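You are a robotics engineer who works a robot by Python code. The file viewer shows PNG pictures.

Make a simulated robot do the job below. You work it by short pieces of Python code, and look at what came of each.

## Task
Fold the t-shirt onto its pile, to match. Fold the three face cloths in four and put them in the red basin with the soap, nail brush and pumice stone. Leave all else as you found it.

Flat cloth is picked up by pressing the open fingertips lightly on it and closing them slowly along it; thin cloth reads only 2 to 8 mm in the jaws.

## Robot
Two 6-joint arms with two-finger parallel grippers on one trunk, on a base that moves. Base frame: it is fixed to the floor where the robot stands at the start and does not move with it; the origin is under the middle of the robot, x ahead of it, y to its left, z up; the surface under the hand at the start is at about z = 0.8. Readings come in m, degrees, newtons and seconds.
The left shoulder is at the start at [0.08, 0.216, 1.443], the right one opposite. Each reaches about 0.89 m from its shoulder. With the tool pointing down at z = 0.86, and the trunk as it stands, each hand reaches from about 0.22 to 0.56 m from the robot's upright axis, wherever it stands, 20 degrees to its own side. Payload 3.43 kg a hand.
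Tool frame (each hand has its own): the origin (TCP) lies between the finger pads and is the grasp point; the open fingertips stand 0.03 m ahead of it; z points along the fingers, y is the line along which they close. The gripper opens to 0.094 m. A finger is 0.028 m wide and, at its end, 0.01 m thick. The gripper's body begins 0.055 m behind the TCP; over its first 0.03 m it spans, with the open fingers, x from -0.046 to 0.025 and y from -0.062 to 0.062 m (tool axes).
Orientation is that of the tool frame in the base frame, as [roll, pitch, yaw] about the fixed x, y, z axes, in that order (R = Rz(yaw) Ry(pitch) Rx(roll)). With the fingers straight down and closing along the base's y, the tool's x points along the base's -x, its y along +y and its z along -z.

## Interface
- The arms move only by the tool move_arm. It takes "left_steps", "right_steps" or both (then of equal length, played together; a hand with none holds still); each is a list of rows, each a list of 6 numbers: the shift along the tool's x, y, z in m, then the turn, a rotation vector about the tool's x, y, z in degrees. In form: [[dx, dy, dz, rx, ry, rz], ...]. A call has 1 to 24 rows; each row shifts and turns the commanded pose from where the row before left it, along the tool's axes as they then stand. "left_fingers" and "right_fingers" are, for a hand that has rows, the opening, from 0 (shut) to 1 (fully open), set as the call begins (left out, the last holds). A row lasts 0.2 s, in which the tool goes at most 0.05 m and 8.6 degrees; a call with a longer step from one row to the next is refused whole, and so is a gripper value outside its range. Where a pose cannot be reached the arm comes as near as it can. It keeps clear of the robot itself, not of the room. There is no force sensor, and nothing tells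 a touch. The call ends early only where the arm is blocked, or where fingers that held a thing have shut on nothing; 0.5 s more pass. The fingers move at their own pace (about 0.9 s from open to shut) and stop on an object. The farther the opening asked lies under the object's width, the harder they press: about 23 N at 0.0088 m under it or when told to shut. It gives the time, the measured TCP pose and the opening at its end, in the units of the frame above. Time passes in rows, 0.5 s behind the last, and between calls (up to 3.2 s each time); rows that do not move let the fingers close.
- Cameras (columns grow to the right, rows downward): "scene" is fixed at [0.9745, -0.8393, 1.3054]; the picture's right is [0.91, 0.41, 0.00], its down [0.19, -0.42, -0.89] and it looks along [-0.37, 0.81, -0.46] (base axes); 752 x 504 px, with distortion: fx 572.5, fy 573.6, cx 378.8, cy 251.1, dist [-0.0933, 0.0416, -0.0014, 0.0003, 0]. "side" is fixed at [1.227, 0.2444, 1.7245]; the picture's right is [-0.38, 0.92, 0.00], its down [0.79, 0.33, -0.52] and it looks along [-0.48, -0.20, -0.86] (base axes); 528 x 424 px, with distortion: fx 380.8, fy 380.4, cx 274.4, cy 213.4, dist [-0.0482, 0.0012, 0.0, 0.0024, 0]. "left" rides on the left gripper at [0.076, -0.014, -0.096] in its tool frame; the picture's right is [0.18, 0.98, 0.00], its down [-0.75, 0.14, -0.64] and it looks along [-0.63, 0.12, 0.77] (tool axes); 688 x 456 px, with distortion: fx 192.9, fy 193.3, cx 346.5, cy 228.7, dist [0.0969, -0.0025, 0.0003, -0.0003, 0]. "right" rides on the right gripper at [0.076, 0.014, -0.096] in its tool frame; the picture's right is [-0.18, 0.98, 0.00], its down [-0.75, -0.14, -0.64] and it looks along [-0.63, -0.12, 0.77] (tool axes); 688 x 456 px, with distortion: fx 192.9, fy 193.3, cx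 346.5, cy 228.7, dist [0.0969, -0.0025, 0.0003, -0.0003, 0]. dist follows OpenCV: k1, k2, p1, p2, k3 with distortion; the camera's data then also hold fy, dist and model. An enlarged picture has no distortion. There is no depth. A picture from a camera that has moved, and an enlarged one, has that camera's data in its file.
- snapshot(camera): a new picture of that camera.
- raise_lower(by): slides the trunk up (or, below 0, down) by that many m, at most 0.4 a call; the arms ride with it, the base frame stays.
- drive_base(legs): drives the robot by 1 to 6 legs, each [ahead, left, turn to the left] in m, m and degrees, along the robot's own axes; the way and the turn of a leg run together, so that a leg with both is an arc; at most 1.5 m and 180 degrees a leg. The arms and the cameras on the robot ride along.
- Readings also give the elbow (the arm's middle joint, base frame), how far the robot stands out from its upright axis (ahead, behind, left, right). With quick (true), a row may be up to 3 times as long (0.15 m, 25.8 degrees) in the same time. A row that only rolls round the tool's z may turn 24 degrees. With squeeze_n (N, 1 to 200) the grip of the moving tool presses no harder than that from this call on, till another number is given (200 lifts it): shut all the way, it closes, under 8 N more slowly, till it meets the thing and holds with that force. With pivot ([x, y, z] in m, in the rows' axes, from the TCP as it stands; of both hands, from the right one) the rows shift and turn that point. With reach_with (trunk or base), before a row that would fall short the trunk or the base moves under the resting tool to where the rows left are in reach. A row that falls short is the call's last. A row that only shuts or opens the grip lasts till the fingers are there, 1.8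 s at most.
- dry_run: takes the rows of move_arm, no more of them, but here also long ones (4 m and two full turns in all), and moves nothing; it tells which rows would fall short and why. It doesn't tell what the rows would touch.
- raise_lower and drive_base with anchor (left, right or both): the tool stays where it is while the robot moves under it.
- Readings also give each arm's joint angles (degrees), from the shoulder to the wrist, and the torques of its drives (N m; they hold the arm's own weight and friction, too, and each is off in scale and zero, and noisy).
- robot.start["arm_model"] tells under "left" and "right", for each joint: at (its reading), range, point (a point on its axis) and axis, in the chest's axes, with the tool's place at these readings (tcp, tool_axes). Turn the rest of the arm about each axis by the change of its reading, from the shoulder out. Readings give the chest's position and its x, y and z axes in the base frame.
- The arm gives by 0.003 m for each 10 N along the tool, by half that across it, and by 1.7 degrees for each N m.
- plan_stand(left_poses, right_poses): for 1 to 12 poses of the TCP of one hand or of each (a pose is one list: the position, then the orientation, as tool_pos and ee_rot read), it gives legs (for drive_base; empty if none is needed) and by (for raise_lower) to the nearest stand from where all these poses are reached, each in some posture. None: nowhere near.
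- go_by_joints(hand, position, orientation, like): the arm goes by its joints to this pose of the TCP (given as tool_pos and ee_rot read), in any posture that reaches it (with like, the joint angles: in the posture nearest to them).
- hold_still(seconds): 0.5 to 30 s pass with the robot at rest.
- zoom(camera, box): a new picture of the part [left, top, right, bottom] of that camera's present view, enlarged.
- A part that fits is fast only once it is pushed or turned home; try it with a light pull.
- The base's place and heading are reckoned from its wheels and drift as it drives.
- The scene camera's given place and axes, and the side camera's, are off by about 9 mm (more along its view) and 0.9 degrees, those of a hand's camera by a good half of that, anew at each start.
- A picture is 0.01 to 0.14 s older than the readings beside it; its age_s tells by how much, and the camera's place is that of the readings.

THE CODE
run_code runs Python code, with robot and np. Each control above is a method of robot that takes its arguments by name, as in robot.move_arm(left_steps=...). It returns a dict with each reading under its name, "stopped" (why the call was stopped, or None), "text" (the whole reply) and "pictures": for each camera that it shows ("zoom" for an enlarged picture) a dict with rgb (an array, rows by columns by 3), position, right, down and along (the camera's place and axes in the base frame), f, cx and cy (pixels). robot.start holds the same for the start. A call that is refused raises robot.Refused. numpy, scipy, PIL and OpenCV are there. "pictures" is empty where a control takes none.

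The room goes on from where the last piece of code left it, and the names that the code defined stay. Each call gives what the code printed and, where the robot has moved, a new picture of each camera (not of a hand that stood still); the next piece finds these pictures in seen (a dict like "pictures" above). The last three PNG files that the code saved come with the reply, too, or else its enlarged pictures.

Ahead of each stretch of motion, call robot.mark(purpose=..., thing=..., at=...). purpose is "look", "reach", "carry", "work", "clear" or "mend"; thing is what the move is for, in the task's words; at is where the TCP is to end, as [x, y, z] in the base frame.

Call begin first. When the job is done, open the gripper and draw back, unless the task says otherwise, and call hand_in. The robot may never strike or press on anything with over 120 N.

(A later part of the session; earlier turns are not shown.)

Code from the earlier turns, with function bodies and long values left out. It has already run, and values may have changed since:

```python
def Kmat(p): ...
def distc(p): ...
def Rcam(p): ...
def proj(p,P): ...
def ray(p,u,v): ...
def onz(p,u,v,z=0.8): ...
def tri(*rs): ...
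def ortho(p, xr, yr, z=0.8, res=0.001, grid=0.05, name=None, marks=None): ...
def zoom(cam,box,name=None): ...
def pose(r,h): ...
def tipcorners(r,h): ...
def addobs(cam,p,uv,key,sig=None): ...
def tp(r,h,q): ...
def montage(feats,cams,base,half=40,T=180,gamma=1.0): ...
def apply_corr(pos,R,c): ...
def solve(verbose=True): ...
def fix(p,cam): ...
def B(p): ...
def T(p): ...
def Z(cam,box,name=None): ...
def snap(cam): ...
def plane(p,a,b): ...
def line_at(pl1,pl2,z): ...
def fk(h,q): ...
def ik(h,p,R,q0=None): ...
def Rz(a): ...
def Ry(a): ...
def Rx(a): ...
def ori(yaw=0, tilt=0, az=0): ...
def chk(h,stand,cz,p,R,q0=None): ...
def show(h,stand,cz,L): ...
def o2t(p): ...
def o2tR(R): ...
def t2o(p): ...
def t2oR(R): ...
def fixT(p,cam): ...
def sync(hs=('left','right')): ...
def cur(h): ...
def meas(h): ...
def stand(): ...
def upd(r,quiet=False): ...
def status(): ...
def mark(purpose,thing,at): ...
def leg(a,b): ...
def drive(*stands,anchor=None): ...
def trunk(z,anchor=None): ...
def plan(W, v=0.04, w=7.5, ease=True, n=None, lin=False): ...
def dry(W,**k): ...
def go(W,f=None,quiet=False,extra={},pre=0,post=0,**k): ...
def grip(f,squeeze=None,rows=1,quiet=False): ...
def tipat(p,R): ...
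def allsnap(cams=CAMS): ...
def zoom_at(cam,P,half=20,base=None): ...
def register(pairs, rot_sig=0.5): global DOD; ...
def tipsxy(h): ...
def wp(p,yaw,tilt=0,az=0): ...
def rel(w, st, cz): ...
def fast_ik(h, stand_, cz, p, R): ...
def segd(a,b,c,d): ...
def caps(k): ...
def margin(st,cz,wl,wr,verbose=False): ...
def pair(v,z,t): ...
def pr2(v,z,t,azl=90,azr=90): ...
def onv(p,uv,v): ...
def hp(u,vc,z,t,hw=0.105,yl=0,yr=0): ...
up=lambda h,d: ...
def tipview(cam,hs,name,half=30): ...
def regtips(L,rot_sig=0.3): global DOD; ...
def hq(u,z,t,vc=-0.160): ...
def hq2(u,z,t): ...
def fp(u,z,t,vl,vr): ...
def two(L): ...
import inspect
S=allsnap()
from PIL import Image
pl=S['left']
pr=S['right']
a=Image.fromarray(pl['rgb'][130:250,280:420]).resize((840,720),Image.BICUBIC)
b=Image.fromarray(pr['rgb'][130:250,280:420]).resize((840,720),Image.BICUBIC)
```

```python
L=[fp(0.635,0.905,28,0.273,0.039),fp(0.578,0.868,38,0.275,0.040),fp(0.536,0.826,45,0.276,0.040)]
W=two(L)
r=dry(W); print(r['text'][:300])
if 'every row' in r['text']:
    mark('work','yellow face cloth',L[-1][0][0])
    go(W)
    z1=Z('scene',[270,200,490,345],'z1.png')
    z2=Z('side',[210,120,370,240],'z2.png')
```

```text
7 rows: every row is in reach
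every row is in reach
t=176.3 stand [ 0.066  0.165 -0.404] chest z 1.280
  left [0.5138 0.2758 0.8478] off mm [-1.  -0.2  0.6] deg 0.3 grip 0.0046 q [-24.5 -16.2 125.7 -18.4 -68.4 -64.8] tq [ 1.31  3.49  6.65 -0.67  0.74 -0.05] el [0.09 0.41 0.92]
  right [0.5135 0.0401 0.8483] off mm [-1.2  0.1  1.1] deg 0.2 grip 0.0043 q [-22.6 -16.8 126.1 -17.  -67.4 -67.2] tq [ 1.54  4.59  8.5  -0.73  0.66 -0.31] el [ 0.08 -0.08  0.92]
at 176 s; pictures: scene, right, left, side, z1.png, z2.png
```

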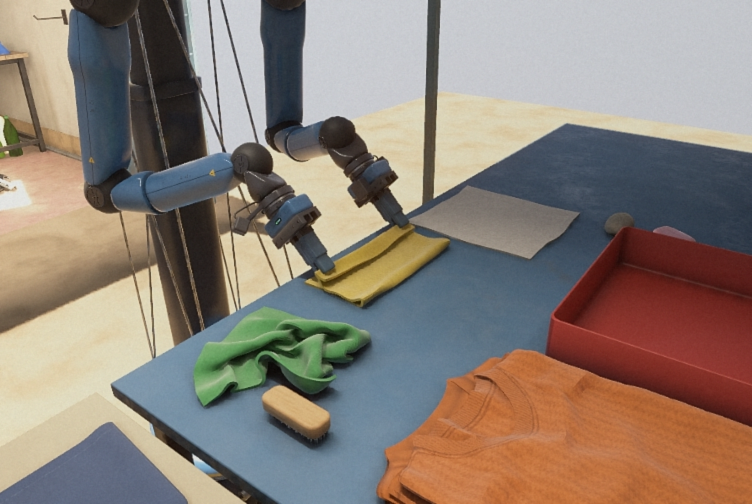

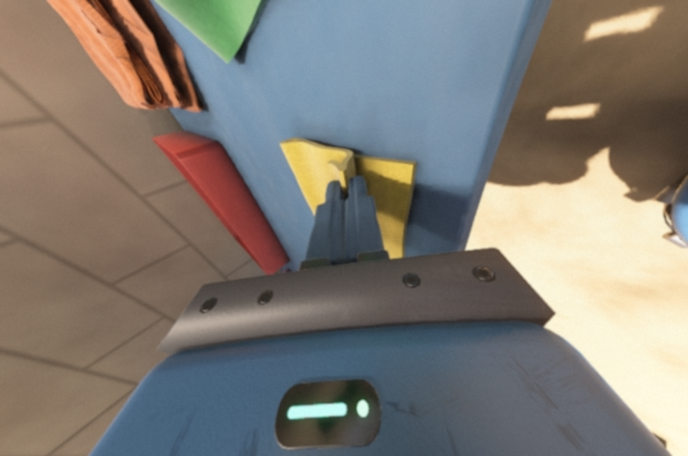

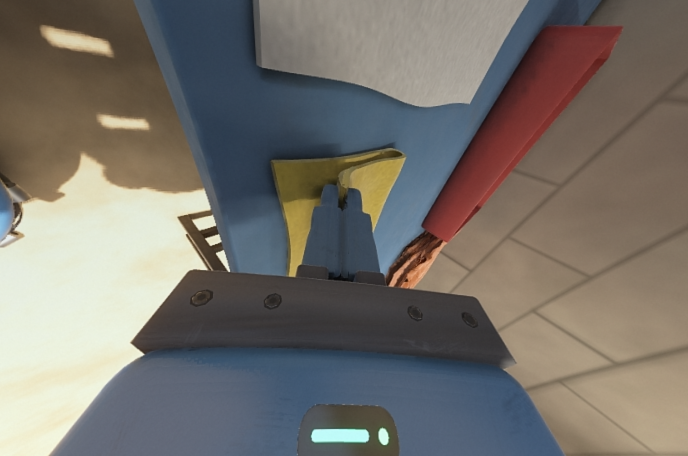

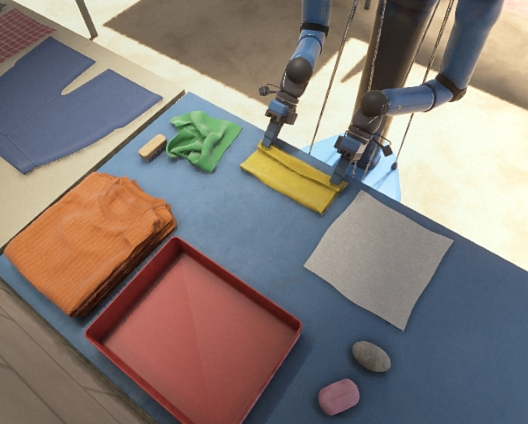

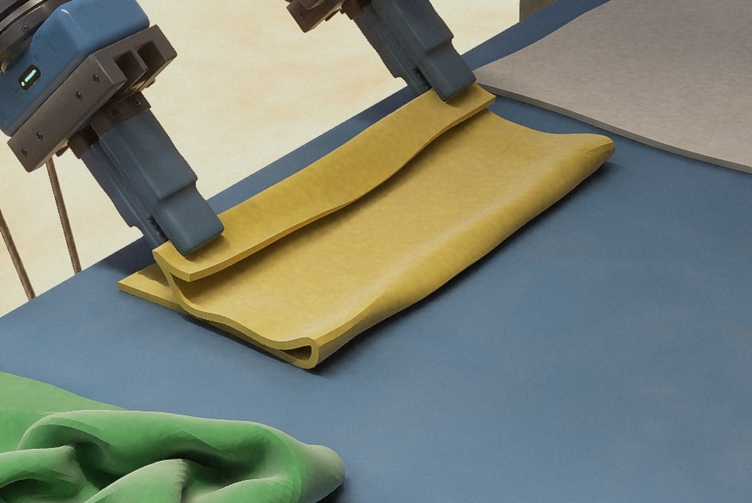

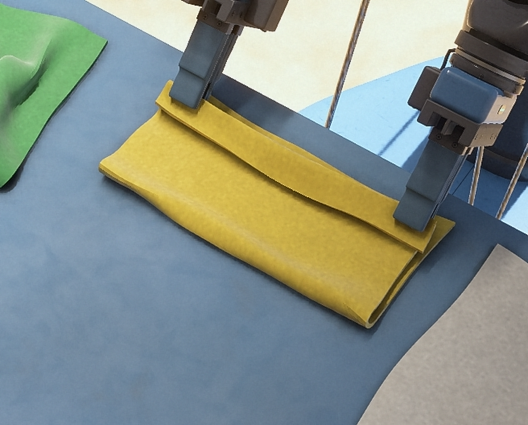

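```python
print('near R', onz(z1,119,288,0.801), 'fold R', onz(z1,320,350,0.808), onz(z1,310,368,0.80))
print('fold L', onz(z1,614,145,0.81))
print('side: near L',onz(z2,455,222,0.803),'fold L',onz(z2,369,327,0.807),'fold R',onz(z2,99,168,0.808))
for nm,pp in dict(tailR=((190,277),(156,104)),tailL=((495,98),(426,252)),apexR=((158,250),(174,80))).items():
    print(nm, tri(z1,pp[0],z2,pp[1]) if True else None)
```

```text
near R [0.4977 0.018  0.801 ] fold R [0.627  0.0215 0.808 ] [0.6251 0.0158 0.8   ]
fold L [0.6296 0.3003 0.81  ]
side: near L [0.4936 0.2997 0.803 ] fold L [0.6308 0.2949 0.807 ] fold R [0.6289 0.0096 0.808 ]
Traceback (most recent call last):
  File "code93", line 5, in <module>
    print(nm, tri(z1,pp[0],z2,pp[1]) if True else None)
              ~~~^^^^^^^^^^^^^^^^^^^
  File "code2", line 26, in tri
    for o,d in rs:
        ^^^
ValueError: too many values to unpack (expected 2)
at 176 s; pictures: none, as the robot has not moved
```

```python
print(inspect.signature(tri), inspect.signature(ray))
def T2(pa,a,pb,b):
    return tri([ray(pa,*a),ray(pb,*b)])
try:
  for nm,pp in dict(tailR=((190,277),(156,104)),tailL=((495,98),(426,252)),apexR=((158,250),(174,80))).items():
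    print(nm, T2(z1,pp[0],z2,pp[1]))
except Exception as e:
  import traceback; traceback.print_exc()
for p in [(158,250),(168,275),(180,305),(215,320),(270,343),(305,342),(320,350),(310,366),(190,277)]:
    print(p,onv(z1,p,0.018))
```

```text
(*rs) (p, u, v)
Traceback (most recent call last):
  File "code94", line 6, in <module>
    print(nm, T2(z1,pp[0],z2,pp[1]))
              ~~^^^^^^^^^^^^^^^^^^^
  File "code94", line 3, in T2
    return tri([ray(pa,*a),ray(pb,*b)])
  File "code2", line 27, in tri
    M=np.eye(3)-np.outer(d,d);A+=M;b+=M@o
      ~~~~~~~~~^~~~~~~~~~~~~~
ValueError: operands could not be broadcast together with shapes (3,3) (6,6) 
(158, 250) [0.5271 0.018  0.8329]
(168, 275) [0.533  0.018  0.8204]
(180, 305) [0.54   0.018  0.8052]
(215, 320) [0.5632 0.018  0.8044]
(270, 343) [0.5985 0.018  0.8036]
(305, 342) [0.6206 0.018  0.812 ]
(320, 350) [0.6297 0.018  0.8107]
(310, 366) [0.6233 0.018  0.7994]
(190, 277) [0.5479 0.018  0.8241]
at 176 s; pictures: none, as the robot has not moved
```

```python
L=[fp(0.575,0.870,38,0.276,0.040),fp(0.618,0.890,30,0.276,0.040),fp(0.585,0.862,30,0.276,0.040),fp(0.551,0.824,30,0.276,0.040)]
W=two(L)
r=dry(W); print(r['text'][:300])
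if 'every row' in r['text']:
    mark('work','yellow face cloth',L[-1][0][0])
    go(W)
    z1=Z('scene',[270,200,490,345],'z1.png')
    z2=Z('side',[210,120,370,240],'z2.png')
```

```text
7 rows: every row is in reach
every row is in reach
t=178.1 stand [ 0.066  0.165 -0.404] chest z 1.280
  left [0.535  0.2765 0.8506] off mm [-1.   0.5  0.6] deg 0.4 grip 0.0044 q [-19.3  -5.2 122.3  -9.5 -88.3 -72.5] tq [ 1.04  6.46  7.06 -0.71  0.35  0.05] el [0.15 0.38 0.92]
  right [0.5353 0.0401 0.8514] off mm [-0.7  0.1  1.4] deg 0.4 grip 0.0042 q [-18.   -5.5 122.7  -8.7 -88.  -74.3] tq [ 1.32  6.19  8.46 -0.76  0.22 -0.19] el [ 0.15 -0.05  0.92]
at 178 s; pictures: scene, right, left, side, z1.png, z2.png
```

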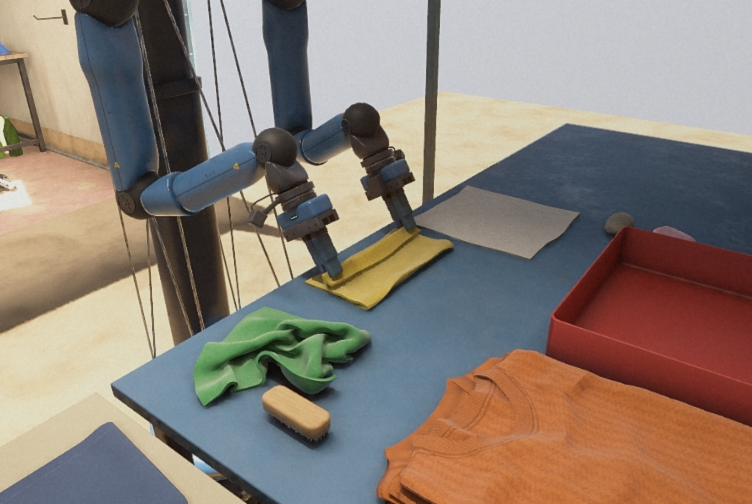

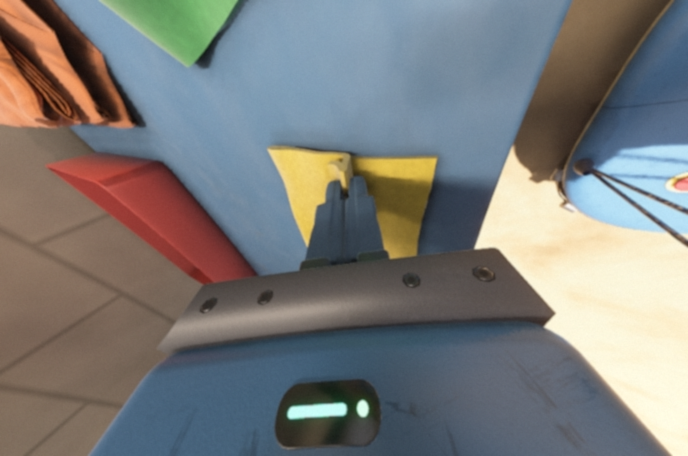

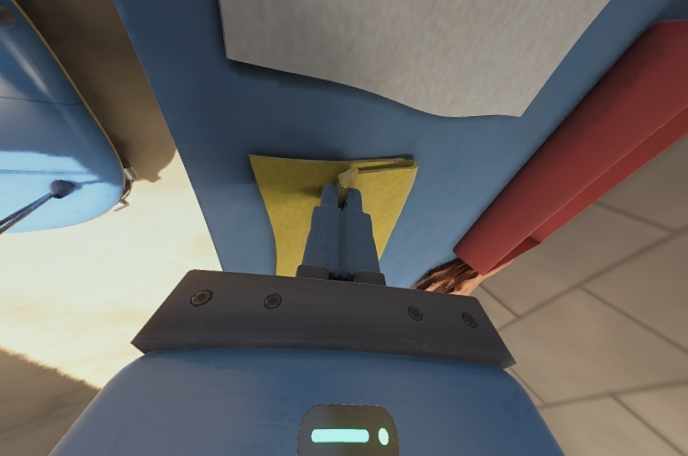

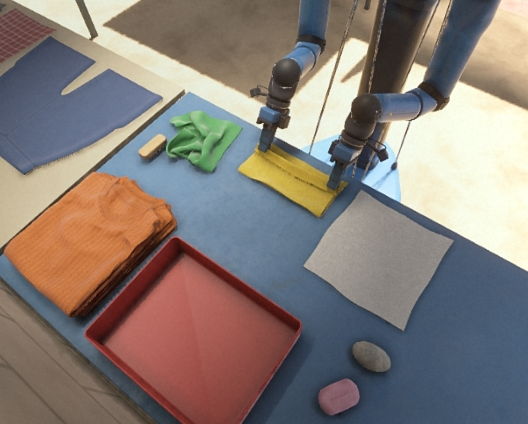

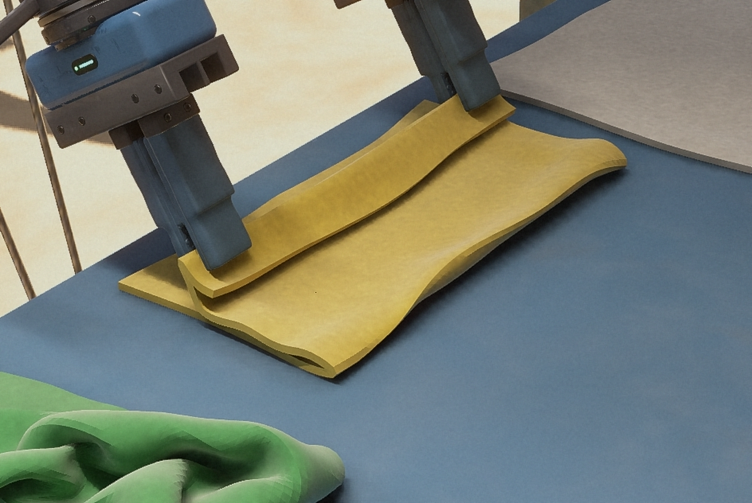

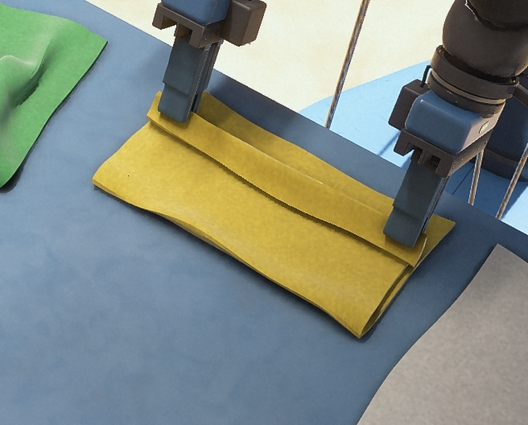

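```python
print('fold R', onz(z1,333,376,0.803),'fold L', onz(z1,627,166,0.806))
L=[fp(0.550,0.825,20,0.276,0.040),fp(0.550,0.825,10,0.276,0.040),fp(0.552,0.822,0,0.276,0.040)]
W=two(L)
r=dry(W); print(r['text'][:300])
if 'every row' in r['text']:
    mark('work','yellow face cloth',L[-1][0][0])
    go(W,f={'left':0.075,'right':0.075},w=6)
    z1=Z('scene',[270,200,490,345],'z1.png')
    z2=Z('side',[210,120,370,240],'z2.png')
```

```text
fold R [0.6414 0.0128 0.803 ] fold L [0.6457 0.2876 0.806 ]
6 rows: every row is in reach
every row is in reach
t=180.1 stand [ 0.066  0.165 -0.404] chest z 1.280
  left [0.5482 0.2768 0.852 ] off mm [-3.8  0.8  0. ] deg 4.5 grip 0.0751 q [ -14.4   11.   108.7   -0.8 -115.2  -75.7] tq [ 0.13 11.29  6.63 -0.13  0.2   0.04] el [0.25 0.35 0.93]
  right [0.548  0.0403 0.8524] off mm [-4.   0.3  0.4] deg 4.9 grip 0.0754 q [ -13.6   10.6  109.1   -1.1 -114.9  -77.3] tq [ 0.61 11.29  7.83 -0.21  0.04 -0.26] el [ 0.24 -0.03  0.93]
at 180 s; pictures: scene, right, left, side, z1.png, z2.png
```

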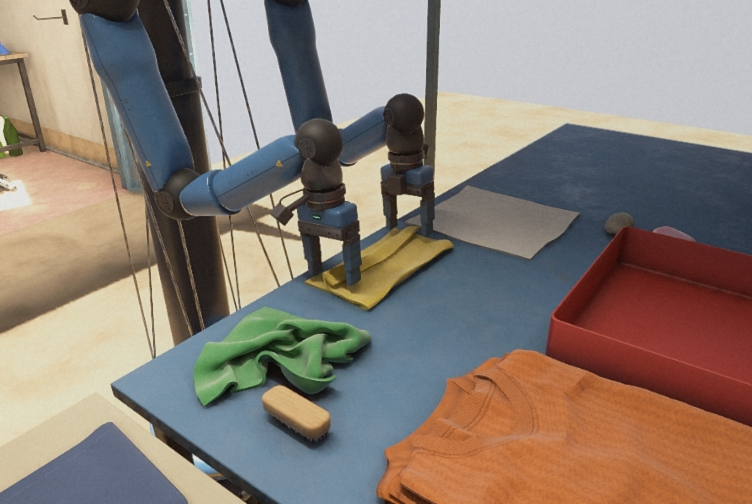

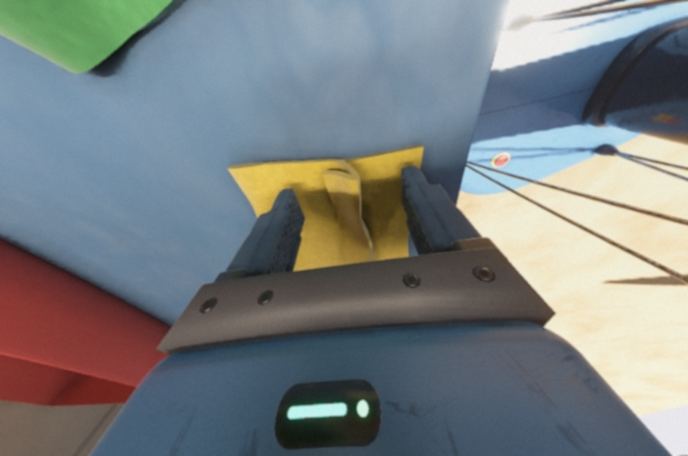

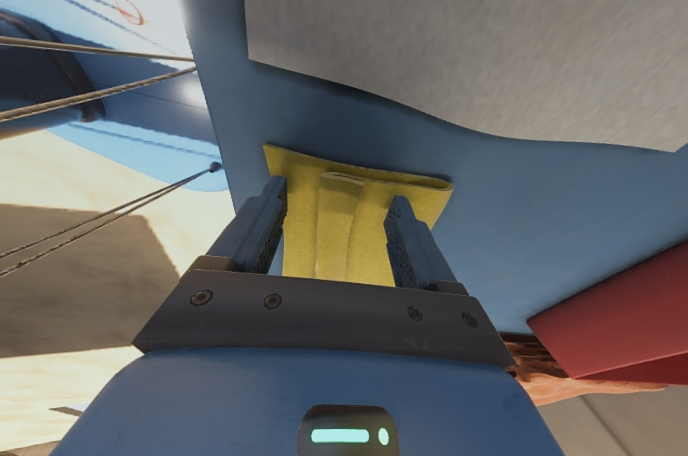

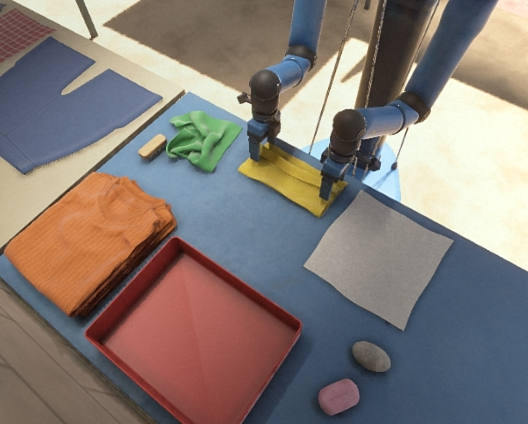

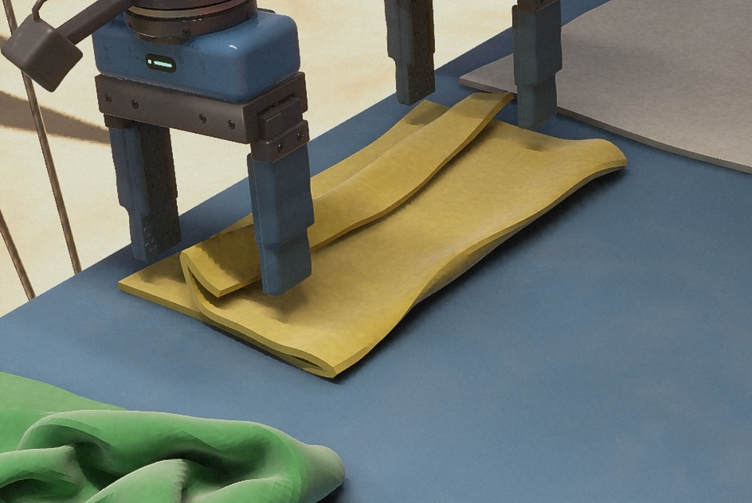

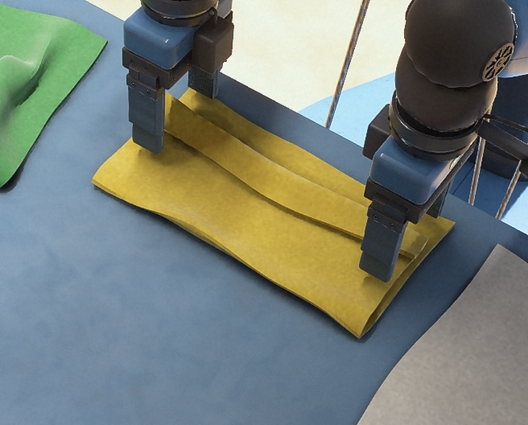

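```python
import io
st=stand()
for cz in [1.28,1.32,1.35,1.38,1.42]:
    print(cz,'brush',[round(margin(st,cz,*fp(u,0.813,0,0.276,0.04)),3) for u in (0.55,0.50,0.455)],
      'pinch here',round(margin(st,cz,wp((0.569,0.157,0.803),0),None),3),
      'pinch .26',round(margin((0.26,0.10,0),cz,wp((0.569,0.157,0.803),0),None),3))
print()
for su in (0.24,0.265):
  for cz in [1.10,1.15,1.2,1.25,1.3,1.35]:
    s=(su,0.12,0)
    print(su,cz,[round(margin(s,cz,wp((u,0.325,z),-90,t,0),None),3) for u,z,t in [(0.9,1.02,55),(1.16,0.95,65),(1.16,0.95,55),(1.15,0.915,55),(1.10,0.865,50),(1.06,0.83,50),(1.06,0.83,40)]])
```

```text
1.28 brush [np.float64(-0.013), np.float64(-0.023), np.float64(-0.027)] pinch here 0.01 pinch .26 -0.02
1.32 brush [np.float64(0.014), np.float64(0.006), np.float64(0.003)] pinch here 0.037 pinch .26 0.011
1.35 brush [np.float64(0.035), np.float64(0.027), np.float64(0.025)] pinch here 0.058 pinch .26 0.033
1.38 brush [np.float64(0.056), np.float64(0.044), np.float64(0.035)] pinch here 0.067 pinch .26 0.036
1.42 brush [np.float64(0.064), np.float64(0.043), np.float64(0.035)] pinch here 0.069 pinch .26 0.036

0.24 1.1 [np.float64(-0.001), np.float64(0.082), np.float64(0.112), np.float64(0.095), np.float64(0.04), np.float64(-0.005), np.float64(0.028)]
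0.24 1.15 [np.float64(0.015), np.float64(0.113), np.float64(0.105), np.float64(0.117), np.float64(0.074), np.float64(0.031), np.float64(0.062)]
0.24 1.2 [np.float64(0.038), np.float64(0.118), np.float64(0.089), np.float64(0.096), np.float64(0.113), np.float64(0.072), np.float64(0.101)]
0.24 1.25 [np.float64(0.067), np.float64(0.087), np.float64(0.06), np.float64(0.06), np.float64(0.119), np.float64(0.118), np.float64(0.135)]
0.24 1.3 [np.float64(0.103), np.float64(0.034), np.float64(-0.009), -1, np.float64(0.073), np.float64(0.118), np.float64(0.092)]
0.24 1.35 [np.float64(0.088), -1, -1, -1, -1, np.float64(0.052), np.float64(0.01)]
0.265 1.1 [np.float64(-0.008), np.float64(0.055), np.float64(0.093), np.float64(0.066), np.float64(0.018), np.float64(-0.022), np.float64(0.008)]
0.265 1.15 [np.float64(0.007), np.float64(0.086), np.float64(0.12), np.float64(0.097), np.float64(0.052), np.float64(0.014), np.float64(0.041)]
0.265 1.2 [np.float64(0.03), np.float64(0.122), np.float64(0.14), np.float64(0.133), np.float64(0.09), np.float64(0.054), np.float64(0.08)]
0.265 1.25 [np.float64(0.059), np.float64(0.137), np.float64(0.119), np.float64(0.118), np.float64(0.133), np.float64(0.099), np.float64(0.123)]
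0.265 1.3 [np.float64(0.091), np.float64(0.102), np.float64(0.087), np.float64(0.079), np.float64(0.125), np.float64(0.149), np.float64(0.138)]
0.265 1.35 [np.float64(0.075), np.float64(0.044), np.float64(0.028), np.float64(-0.006), np.float64(0.07), np.float64(0.107), np.float64(0.087)]
at 180 s; pictures: none, as the robot has not moved
```

```python
mark('work','yellow face cloth',cur('left')[0])
trunk(1.325,anchor='both')
zL=Z('scene',[375,215,445,261],'z1.png')
zR=Z('scene',[305,255,375,301],'z2.png')
zh=Z('left',[250,130,470,276],'z3.png')
```

```text
t=181.3 stand [ 0.066  0.165 -0.404] chest z 1.325
  left [0.5487 0.2767 0.851 ] off mm [0. 0. 0.] deg 0.0 grip 0.0751 q [ -14.4    8.6  103.    -0.8 -107.2  -75.6] tq [ 0.9  10.86  6.53 -0.02  0.1  -0.05] el [0.23 0.36 0.97]
  right [0.5488 0.04   0.8522] off mm [0. 0. 0.] deg 0.0 grip 0.0754 q [ -13.6    8.5  103.4   -1.1 -107.3  -77.2] tq [ 0.87 10.87  8.07 -0.13  0.   -0.22] el [ 0.23 -0.03  0.97]
at 181 s; pictures: scene, side, z1.png, z2.png, z3.png
```

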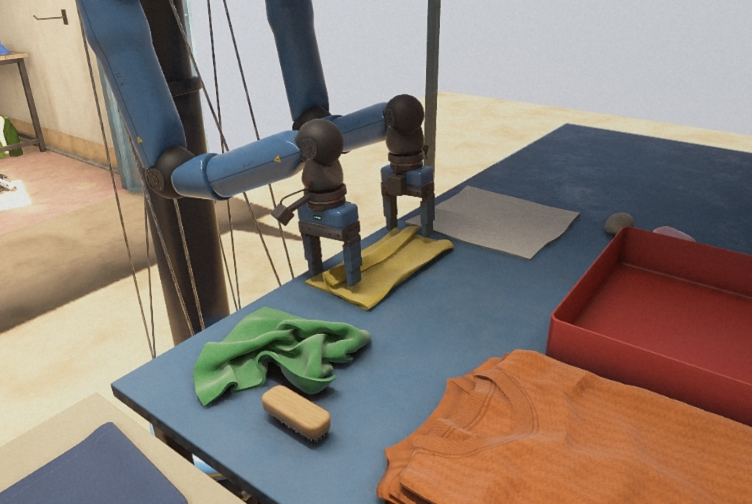

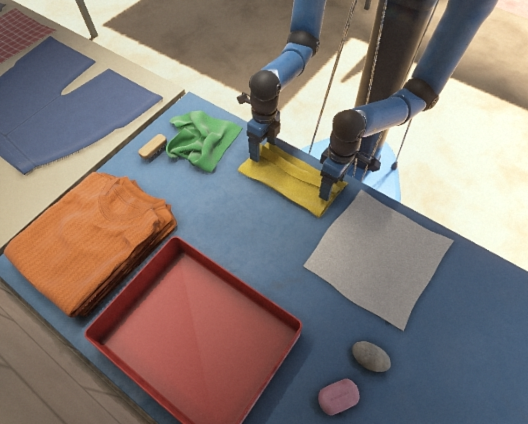

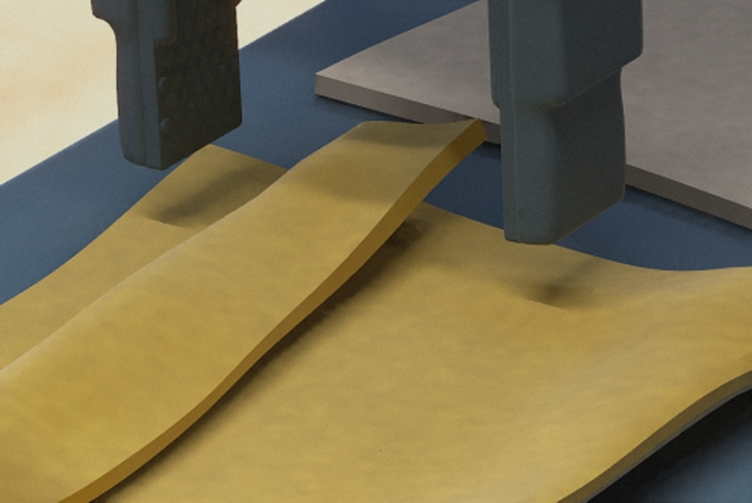

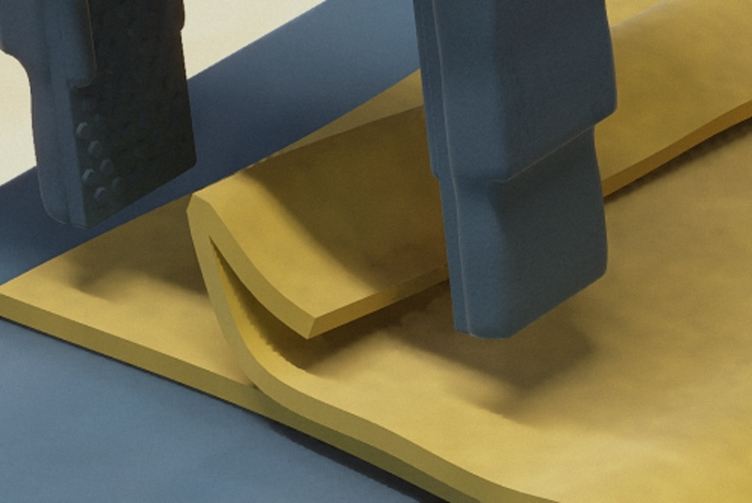

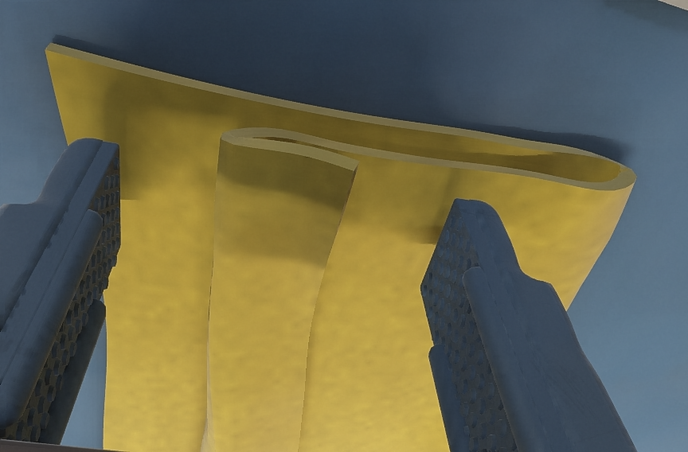

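```python
L=[fp(0.548,0.8135,0,0.274,0.040),fp(0.52,0.8125,0,0.274,0.040),fp(0.466,0.8125,0,0.274,0.040),fp(0.452,0.835,4,0.274,0.040)]
W=two(L)
r=dry(W); print(r['text'][:300])
if 'every row' in r['text']:
    mark('work','yellow face cloth',L[-1][0][0])
    go(W,v=0.02)
    z1=Z('scene',[270,200,490,345],'z1.png')
    z2=Z('side',[210,120,370,240],'z2.png')
```

```text
5 rows: every row is in reach
every row is in reach
t=183.4 stand [ 0.066  0.165 -0.404] chest z 1.325
  left [0.4492 0.2739 0.8663] off mm [-0.7 -0.1  1.4] deg 0.2 grip 0.0751 q [ -19.8   -4.6  121.4   -1.7 -113.1  -70.6] tq [ 0.77  6.85  6.02 -0.07  0.12 -0.06] el [0.15 0.38 0.96]
  right [0.4496 0.0402 0.8651] off mm [-0.3  0.2  0.2] deg 0.3 grip 0.0754 q [ -17.9   -5.2  121.8   -1.4 -112.5  -72.7] tq [ 0.36  6.58  7.77 -0.05  0.01 -0.2 ] el [ 0.15 -0.05  0.96]
at 183 s; pictures: scene, right, left, side, z1.png, z2.png
```

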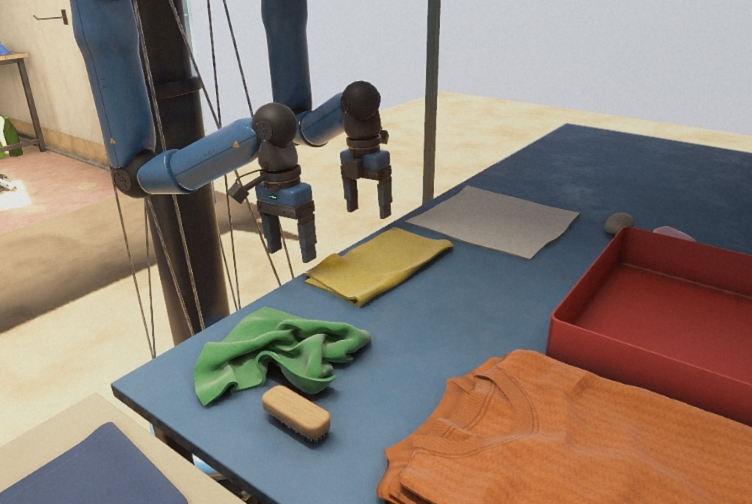

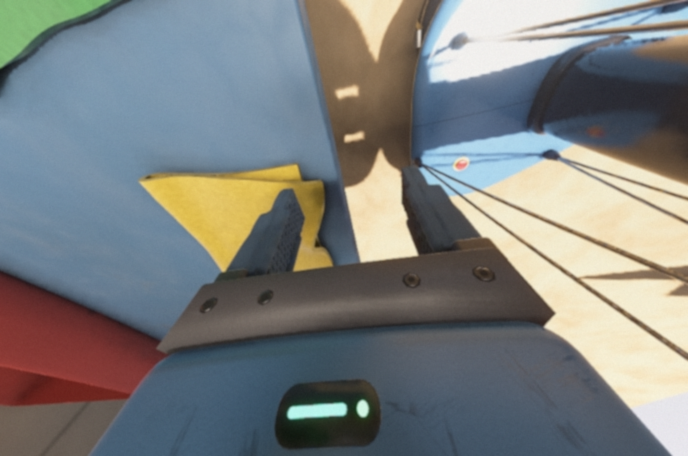

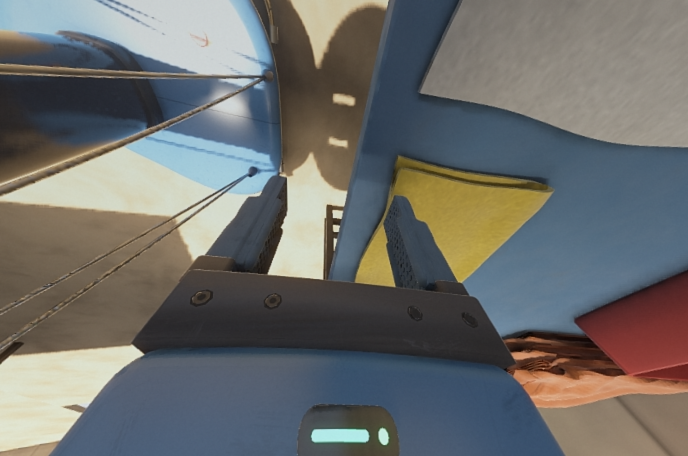

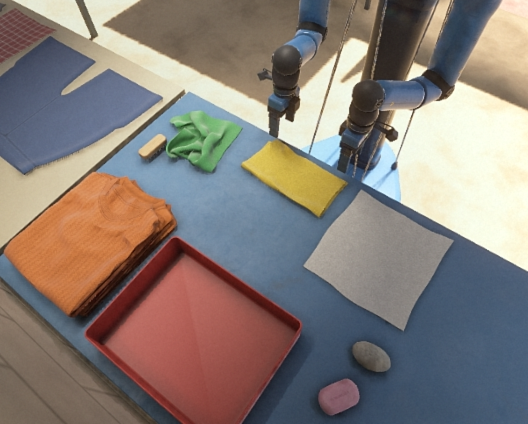

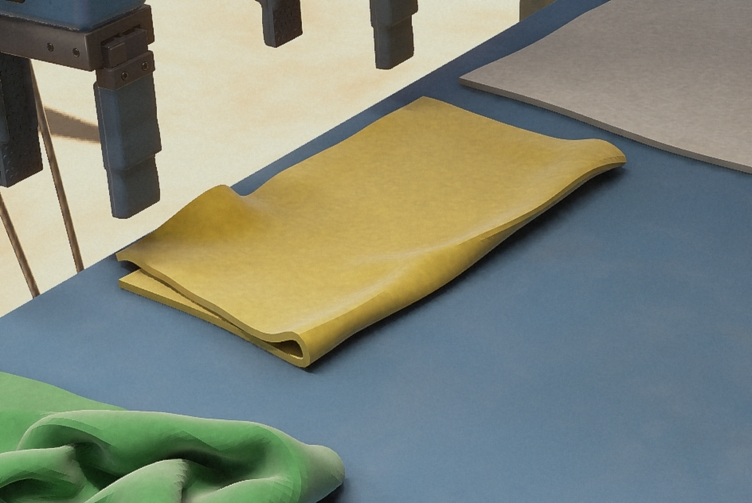

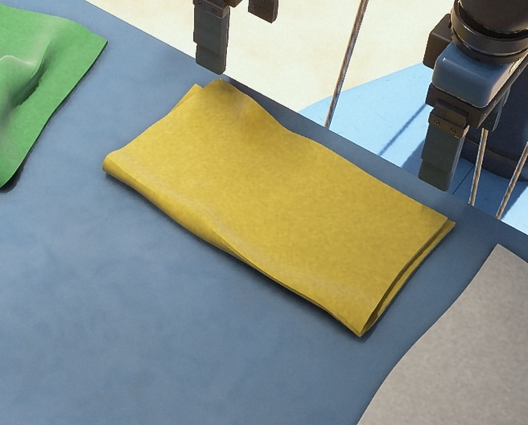

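```python
zy=Z('side',[225,128,360,236])
ortho(zy,(0.44,0.70),(-0.03,0.35),z=0.806,name='o1.png',res=0.0004,grid=0.025)
```

```text
at 183 s; pictures: o1.png
```

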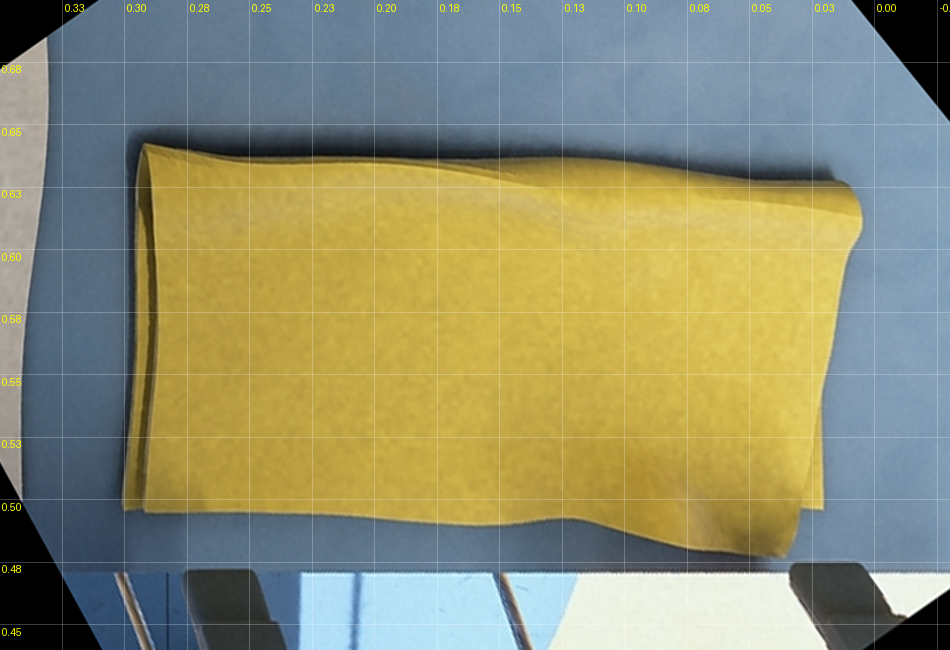

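```python
st=stand()
def liftpath(u,v,s=1):
    return [wp((u,v,0.804),0),wp((u,v,0.84),0,10,90*s),wp((u,v,0.88),-8*s,25,82*s),wp((u,v,0.92),-30*s,35,60*s),wp((u+0.01,v,0.965),-65*s,45,25*s),wp((u+0.03,v,1.01),-90*s,52,0)]
for cz in [1.30,1.325,1.35]:
    print(cz,[round(float(margin(st,cz,None,w)),3) for w in liftpath(0.563,0.155)])
    s2=(0.265,0.42,0)
    print('   grey',[round(float(margin(s2,cz,None,w)),3) for w in liftpath(0.62,0.478)])
    for vv in (0.145,0.325):
        print('   basin',vv,[round(float(margin(s2,cz,None,wp((u,vv,z),-90,t,0))),3) for u,z,t in [(0.9,1.02,55),(1.17,0.95,65),(1.17,0.95,55),(1.16,0.915,55),(1.11,0.865,50),(1.07,0.83,50),(1.07,0.83,40)]])
    print('   greypinch',[round(float(margin(s2,cz,*fp(u,z,t,0.597,0.36))),3) for u,z,t in [(0.64,0.802,0),(0.64,0.86,20),(0.64,0.94,45),(0.58,0.88,45),(0.52,0.825,45)]])
```

```text
1.3 [0.02, 0.009, 0.019, 0.053, 0.035, 0.024]
   grey [0.001, 0.001, 0.026, 0.033, -0.009, -0.035]
   basin 0.145 [0.095, 0.073, 0.052, 0.042, 0.101, 0.138, 0.116]
   basin 0.325 [0.072, 0.047, 0.017, -0.001, 0.08, 0.122, 0.098]
   greypinch [-0.004, 0.027, -0.027, -0.035, -0.088]
1.325 [0.036, 0.026, 0.034, 0.054, 0.034, 0.023]
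   grey [0.015, 0.019, 0.031, 0.031, -0.008, -0.035]
   basin 0.145 [0.099, 0.04, 0.016, -0.018, 0.072, 0.113, 0.09]
   basin 0.325 [0.065, -0.004, -1.0, -1.0, 0.046, 0.094, 0.068]
   greypinch [0.014, 0.033, -0.012, -0.035, -0.088]
1.35 [0.054, 0.042, 0.05, 0.05, 0.033, 0.024]
   grey [0.015, 0.023, 0.032, 0.03, -0.006, -0.035]
   basin 0.145 [0.09, -1.0, -1.0, -1.0, 0.031, 0.082, 0.055]
   basin 0.325 [0.06, -1.0, -1.0, -1.0, -1.0, 0.058, 0.023]
   greypinch [0.032, 0.032, 0.004, -0.035, -0.088]
at 183 s; pictures: none, as the robot has not moved
```

```python
W={'right':[wp((0.50,0.09,0.852),50,3,0),wp((0.555,0.148,0.84),5),wp((0.563,0.155,0.82),0),wp((0.563,0.155,0.8045),0)],
   'left':[wp((0.445,0.31,0.85),-90,8,0),wp((0.44,0.35,0.86),-90,10,0),wp((0.44,0.36,0.86),-90,10,0),wp((0.44,0.362,0.86),-90,10,0)]}
r=dry(W); print(r['text'][:300])
if 'every row' in r['text']:
    mark('reach','yellow face cloth',W['right'][-1][0])
    go(W,f={'right':0.062,'left':0.05})
    z1=Z('scene',[270,200,490,345],'z1.png')
    z2=Z('side',[210,120,370,240],'z2.png')
```

```text
14 rows: every row is in reach
every row is in reach
t=186.7 stand [ 0.066  0.165 -0.404] chest z 1.325
  left [0.434  0.3616 0.8914] off mm [-0.8 -0.4  1.9] deg 0.1 grip 0.0502 q [  -3.8  -11.7  132.4   -0.8 -110.9  -86.4] tq [ 0.2   5.64  6.18 -0.1   0.22  0.06] el [0.11 0.38 0.96]
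  right [0.5634 0.1552 0.8372] off mm [0.4 0.2 2.7] deg 0.3 grip 0.0624 q [ -26.5   18.8   86.5    0.  -105.1   26.5] tq [ 0.63 11.27  5.89 -0.08 -0.05 -0.28] el [0.28 0.01 0.99]
at 187 s; pictures: scene, right, left, side, z1.png, z2.png
```

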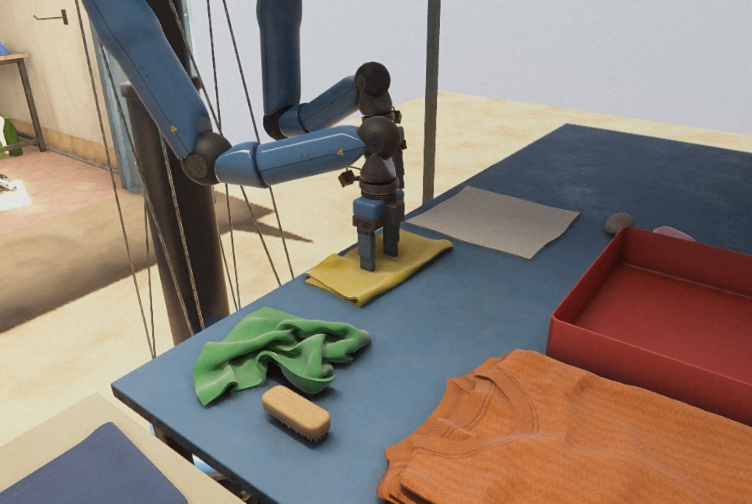

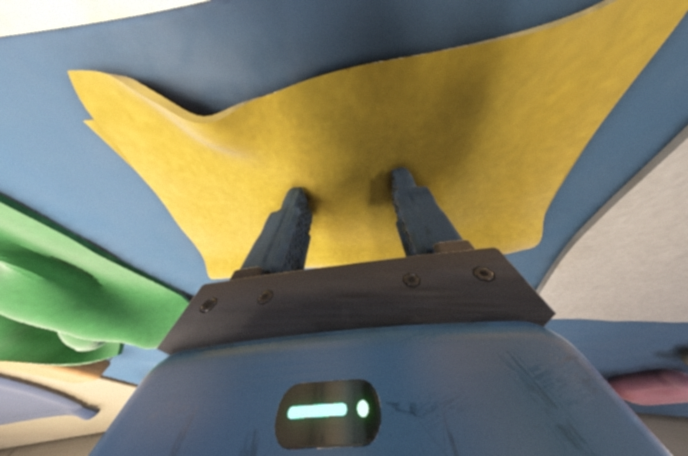

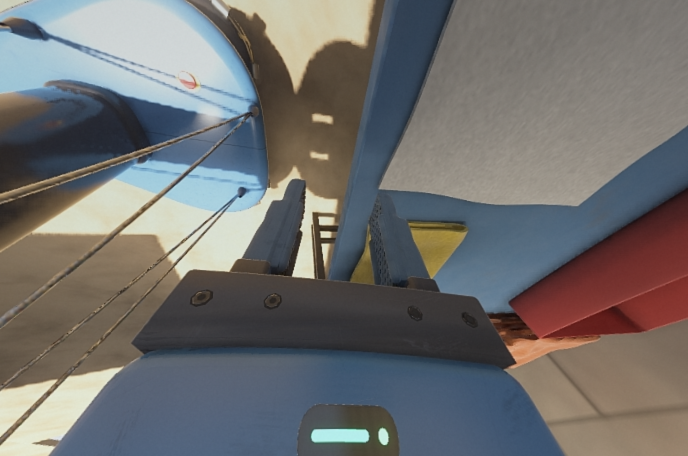

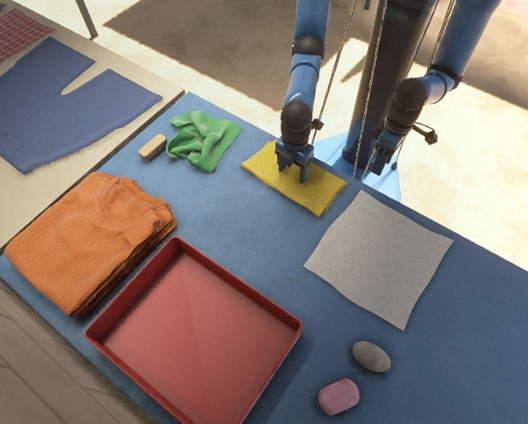

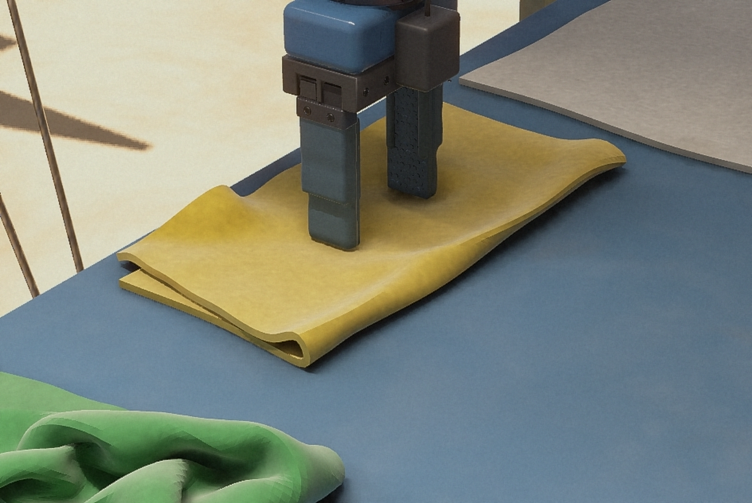

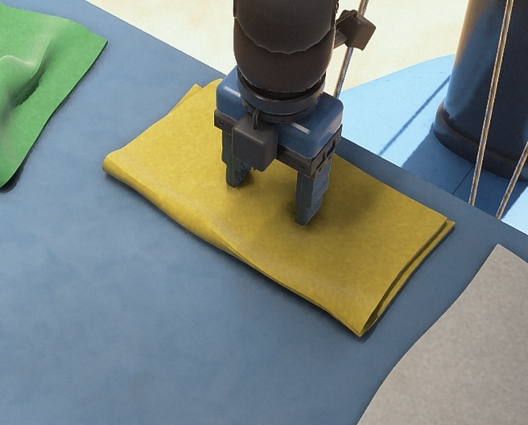

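```python
mark('reach','yellow face cloth',cur('right')[0])
grip({'right':0},squeeze=7.5)
z1=Z('scene',[270,200,490,345],'z1.png')
z2=Z('side',[210,120,370,240],'z2.png')
z3=Z('right',[230,40,470,240],'z3.png')
```

```text
t=191.1 stand [ 0.066  0.165 -0.404] chest z 1.325
  left [0.4339 0.3616 0.8912] off mm [-0.9 -0.4  1.7] deg 0.1 grip 0.0502 q [  -3.8  -11.8  132.5   -0.9 -110.9  -86.4] tq [0.62 5.12 6.22 0.01 0.13 0.  ] el [0.11 0.38 0.96]
  right [0.5633 0.155  0.8375] off mm [0.3 0.  3. ] deg 0.5 grip 0.0211 q [ -26.5   18.7   86.7    0.  -105.1   26.7] tq [ 0.44 11.63  5.46  0.05  0.15 -0.19] el [0.28 0.01 0.99]
at 191 s; pictures: scene, right, side, z1.png, z2.png, z3.png
```

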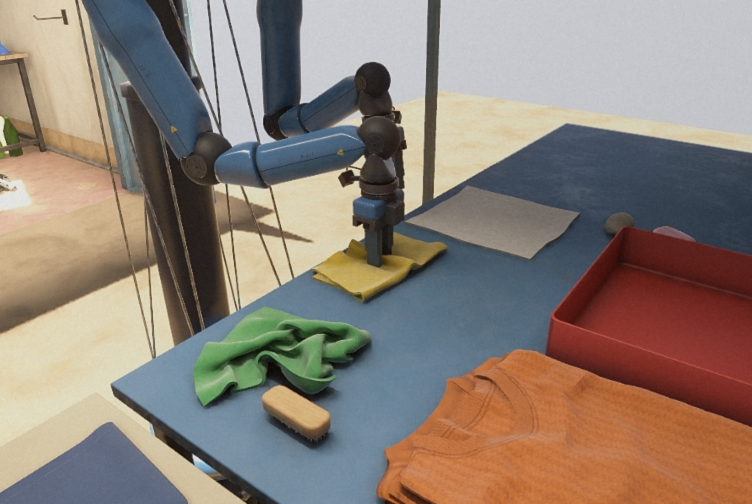

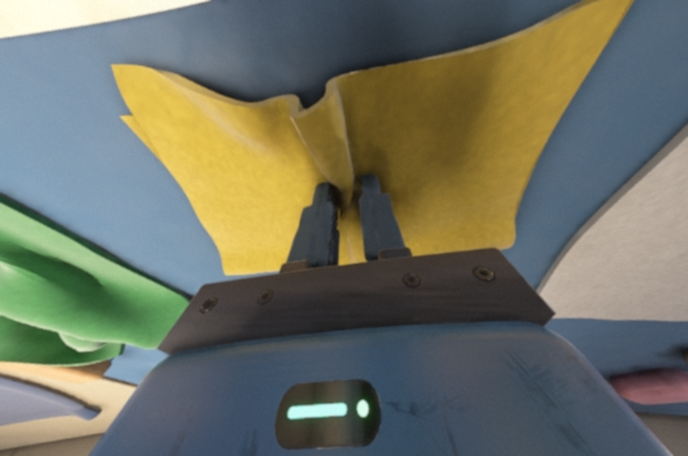

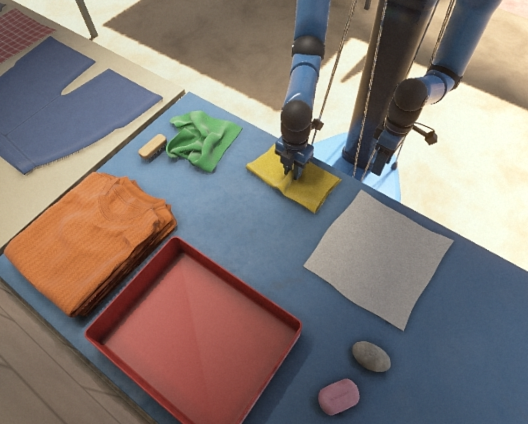

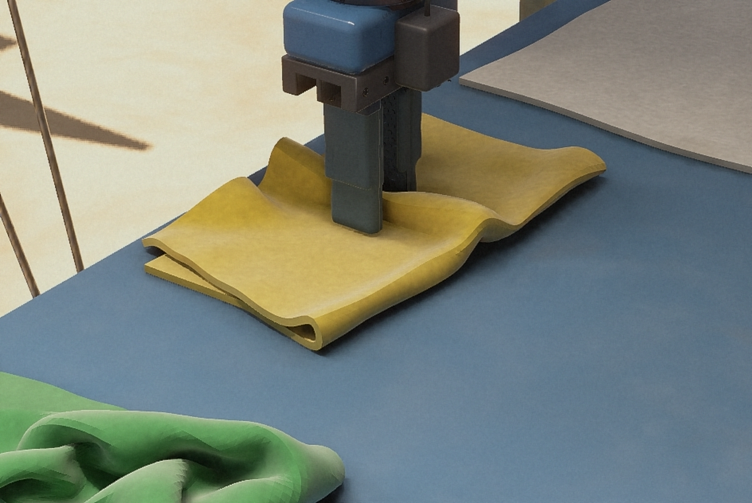

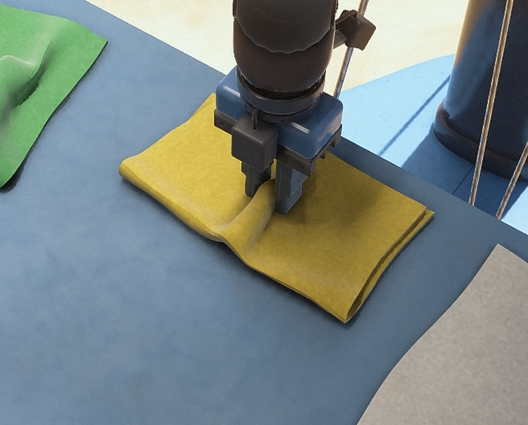

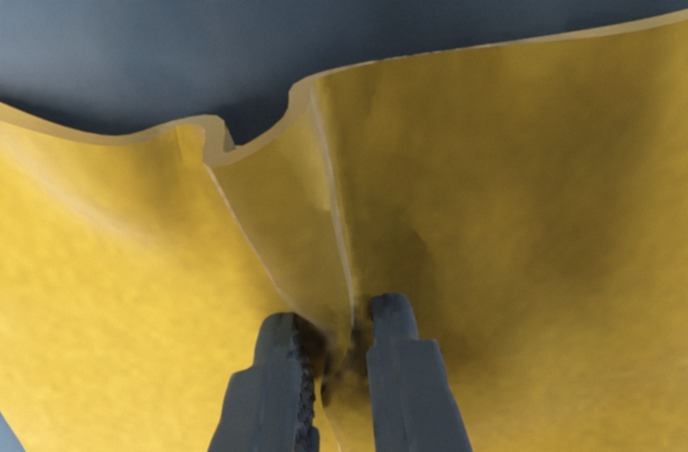

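```python
P=liftpath(0.563,0.155)
W={'right':[wp((0.563,0.155,0.815),0),wp((0.563,0.155,0.85),0,10,90)]}
mark('work','yellow face cloth',P[-1][0])
go(W,f={'right':0},extra={'squeeze_n':200},pre=3)
z1=Z('scene',[270,200,490,345],'z1.png')
z2=Z('side',[210,120,370,240],'z2.png')
z3=Z('right',[200,20,500,240],'z3.png')
```

```text
t=192.8 stand [ 0.066  0.165 -0.404] chest z 1.325
  left [0.4343 0.3615 0.8914] off mm [-0.5 -0.5  1.9] deg 0.1 grip 0.0502 q [  -3.8  -11.7  132.5   -0.9 -110.9  -86.4] tq [ 0.73  4.3   6.13 -0.08  0.25  0.04] el [0.11 0.38 0.96]
  right [0.5627 0.1498 0.8797] off mm [-0.3  0.   0.2] deg 0.4 grip 0.0108 q [ -22.    17.6   95.5    9.8 -109.3   25.6] tq [ 0.83 13.75  7.88  0.15 -0.09 -0.29] el [0.28 0.   0.99]
at 193 s; pictures: scene, right, side, z1.png, z2.png, z3.png
```

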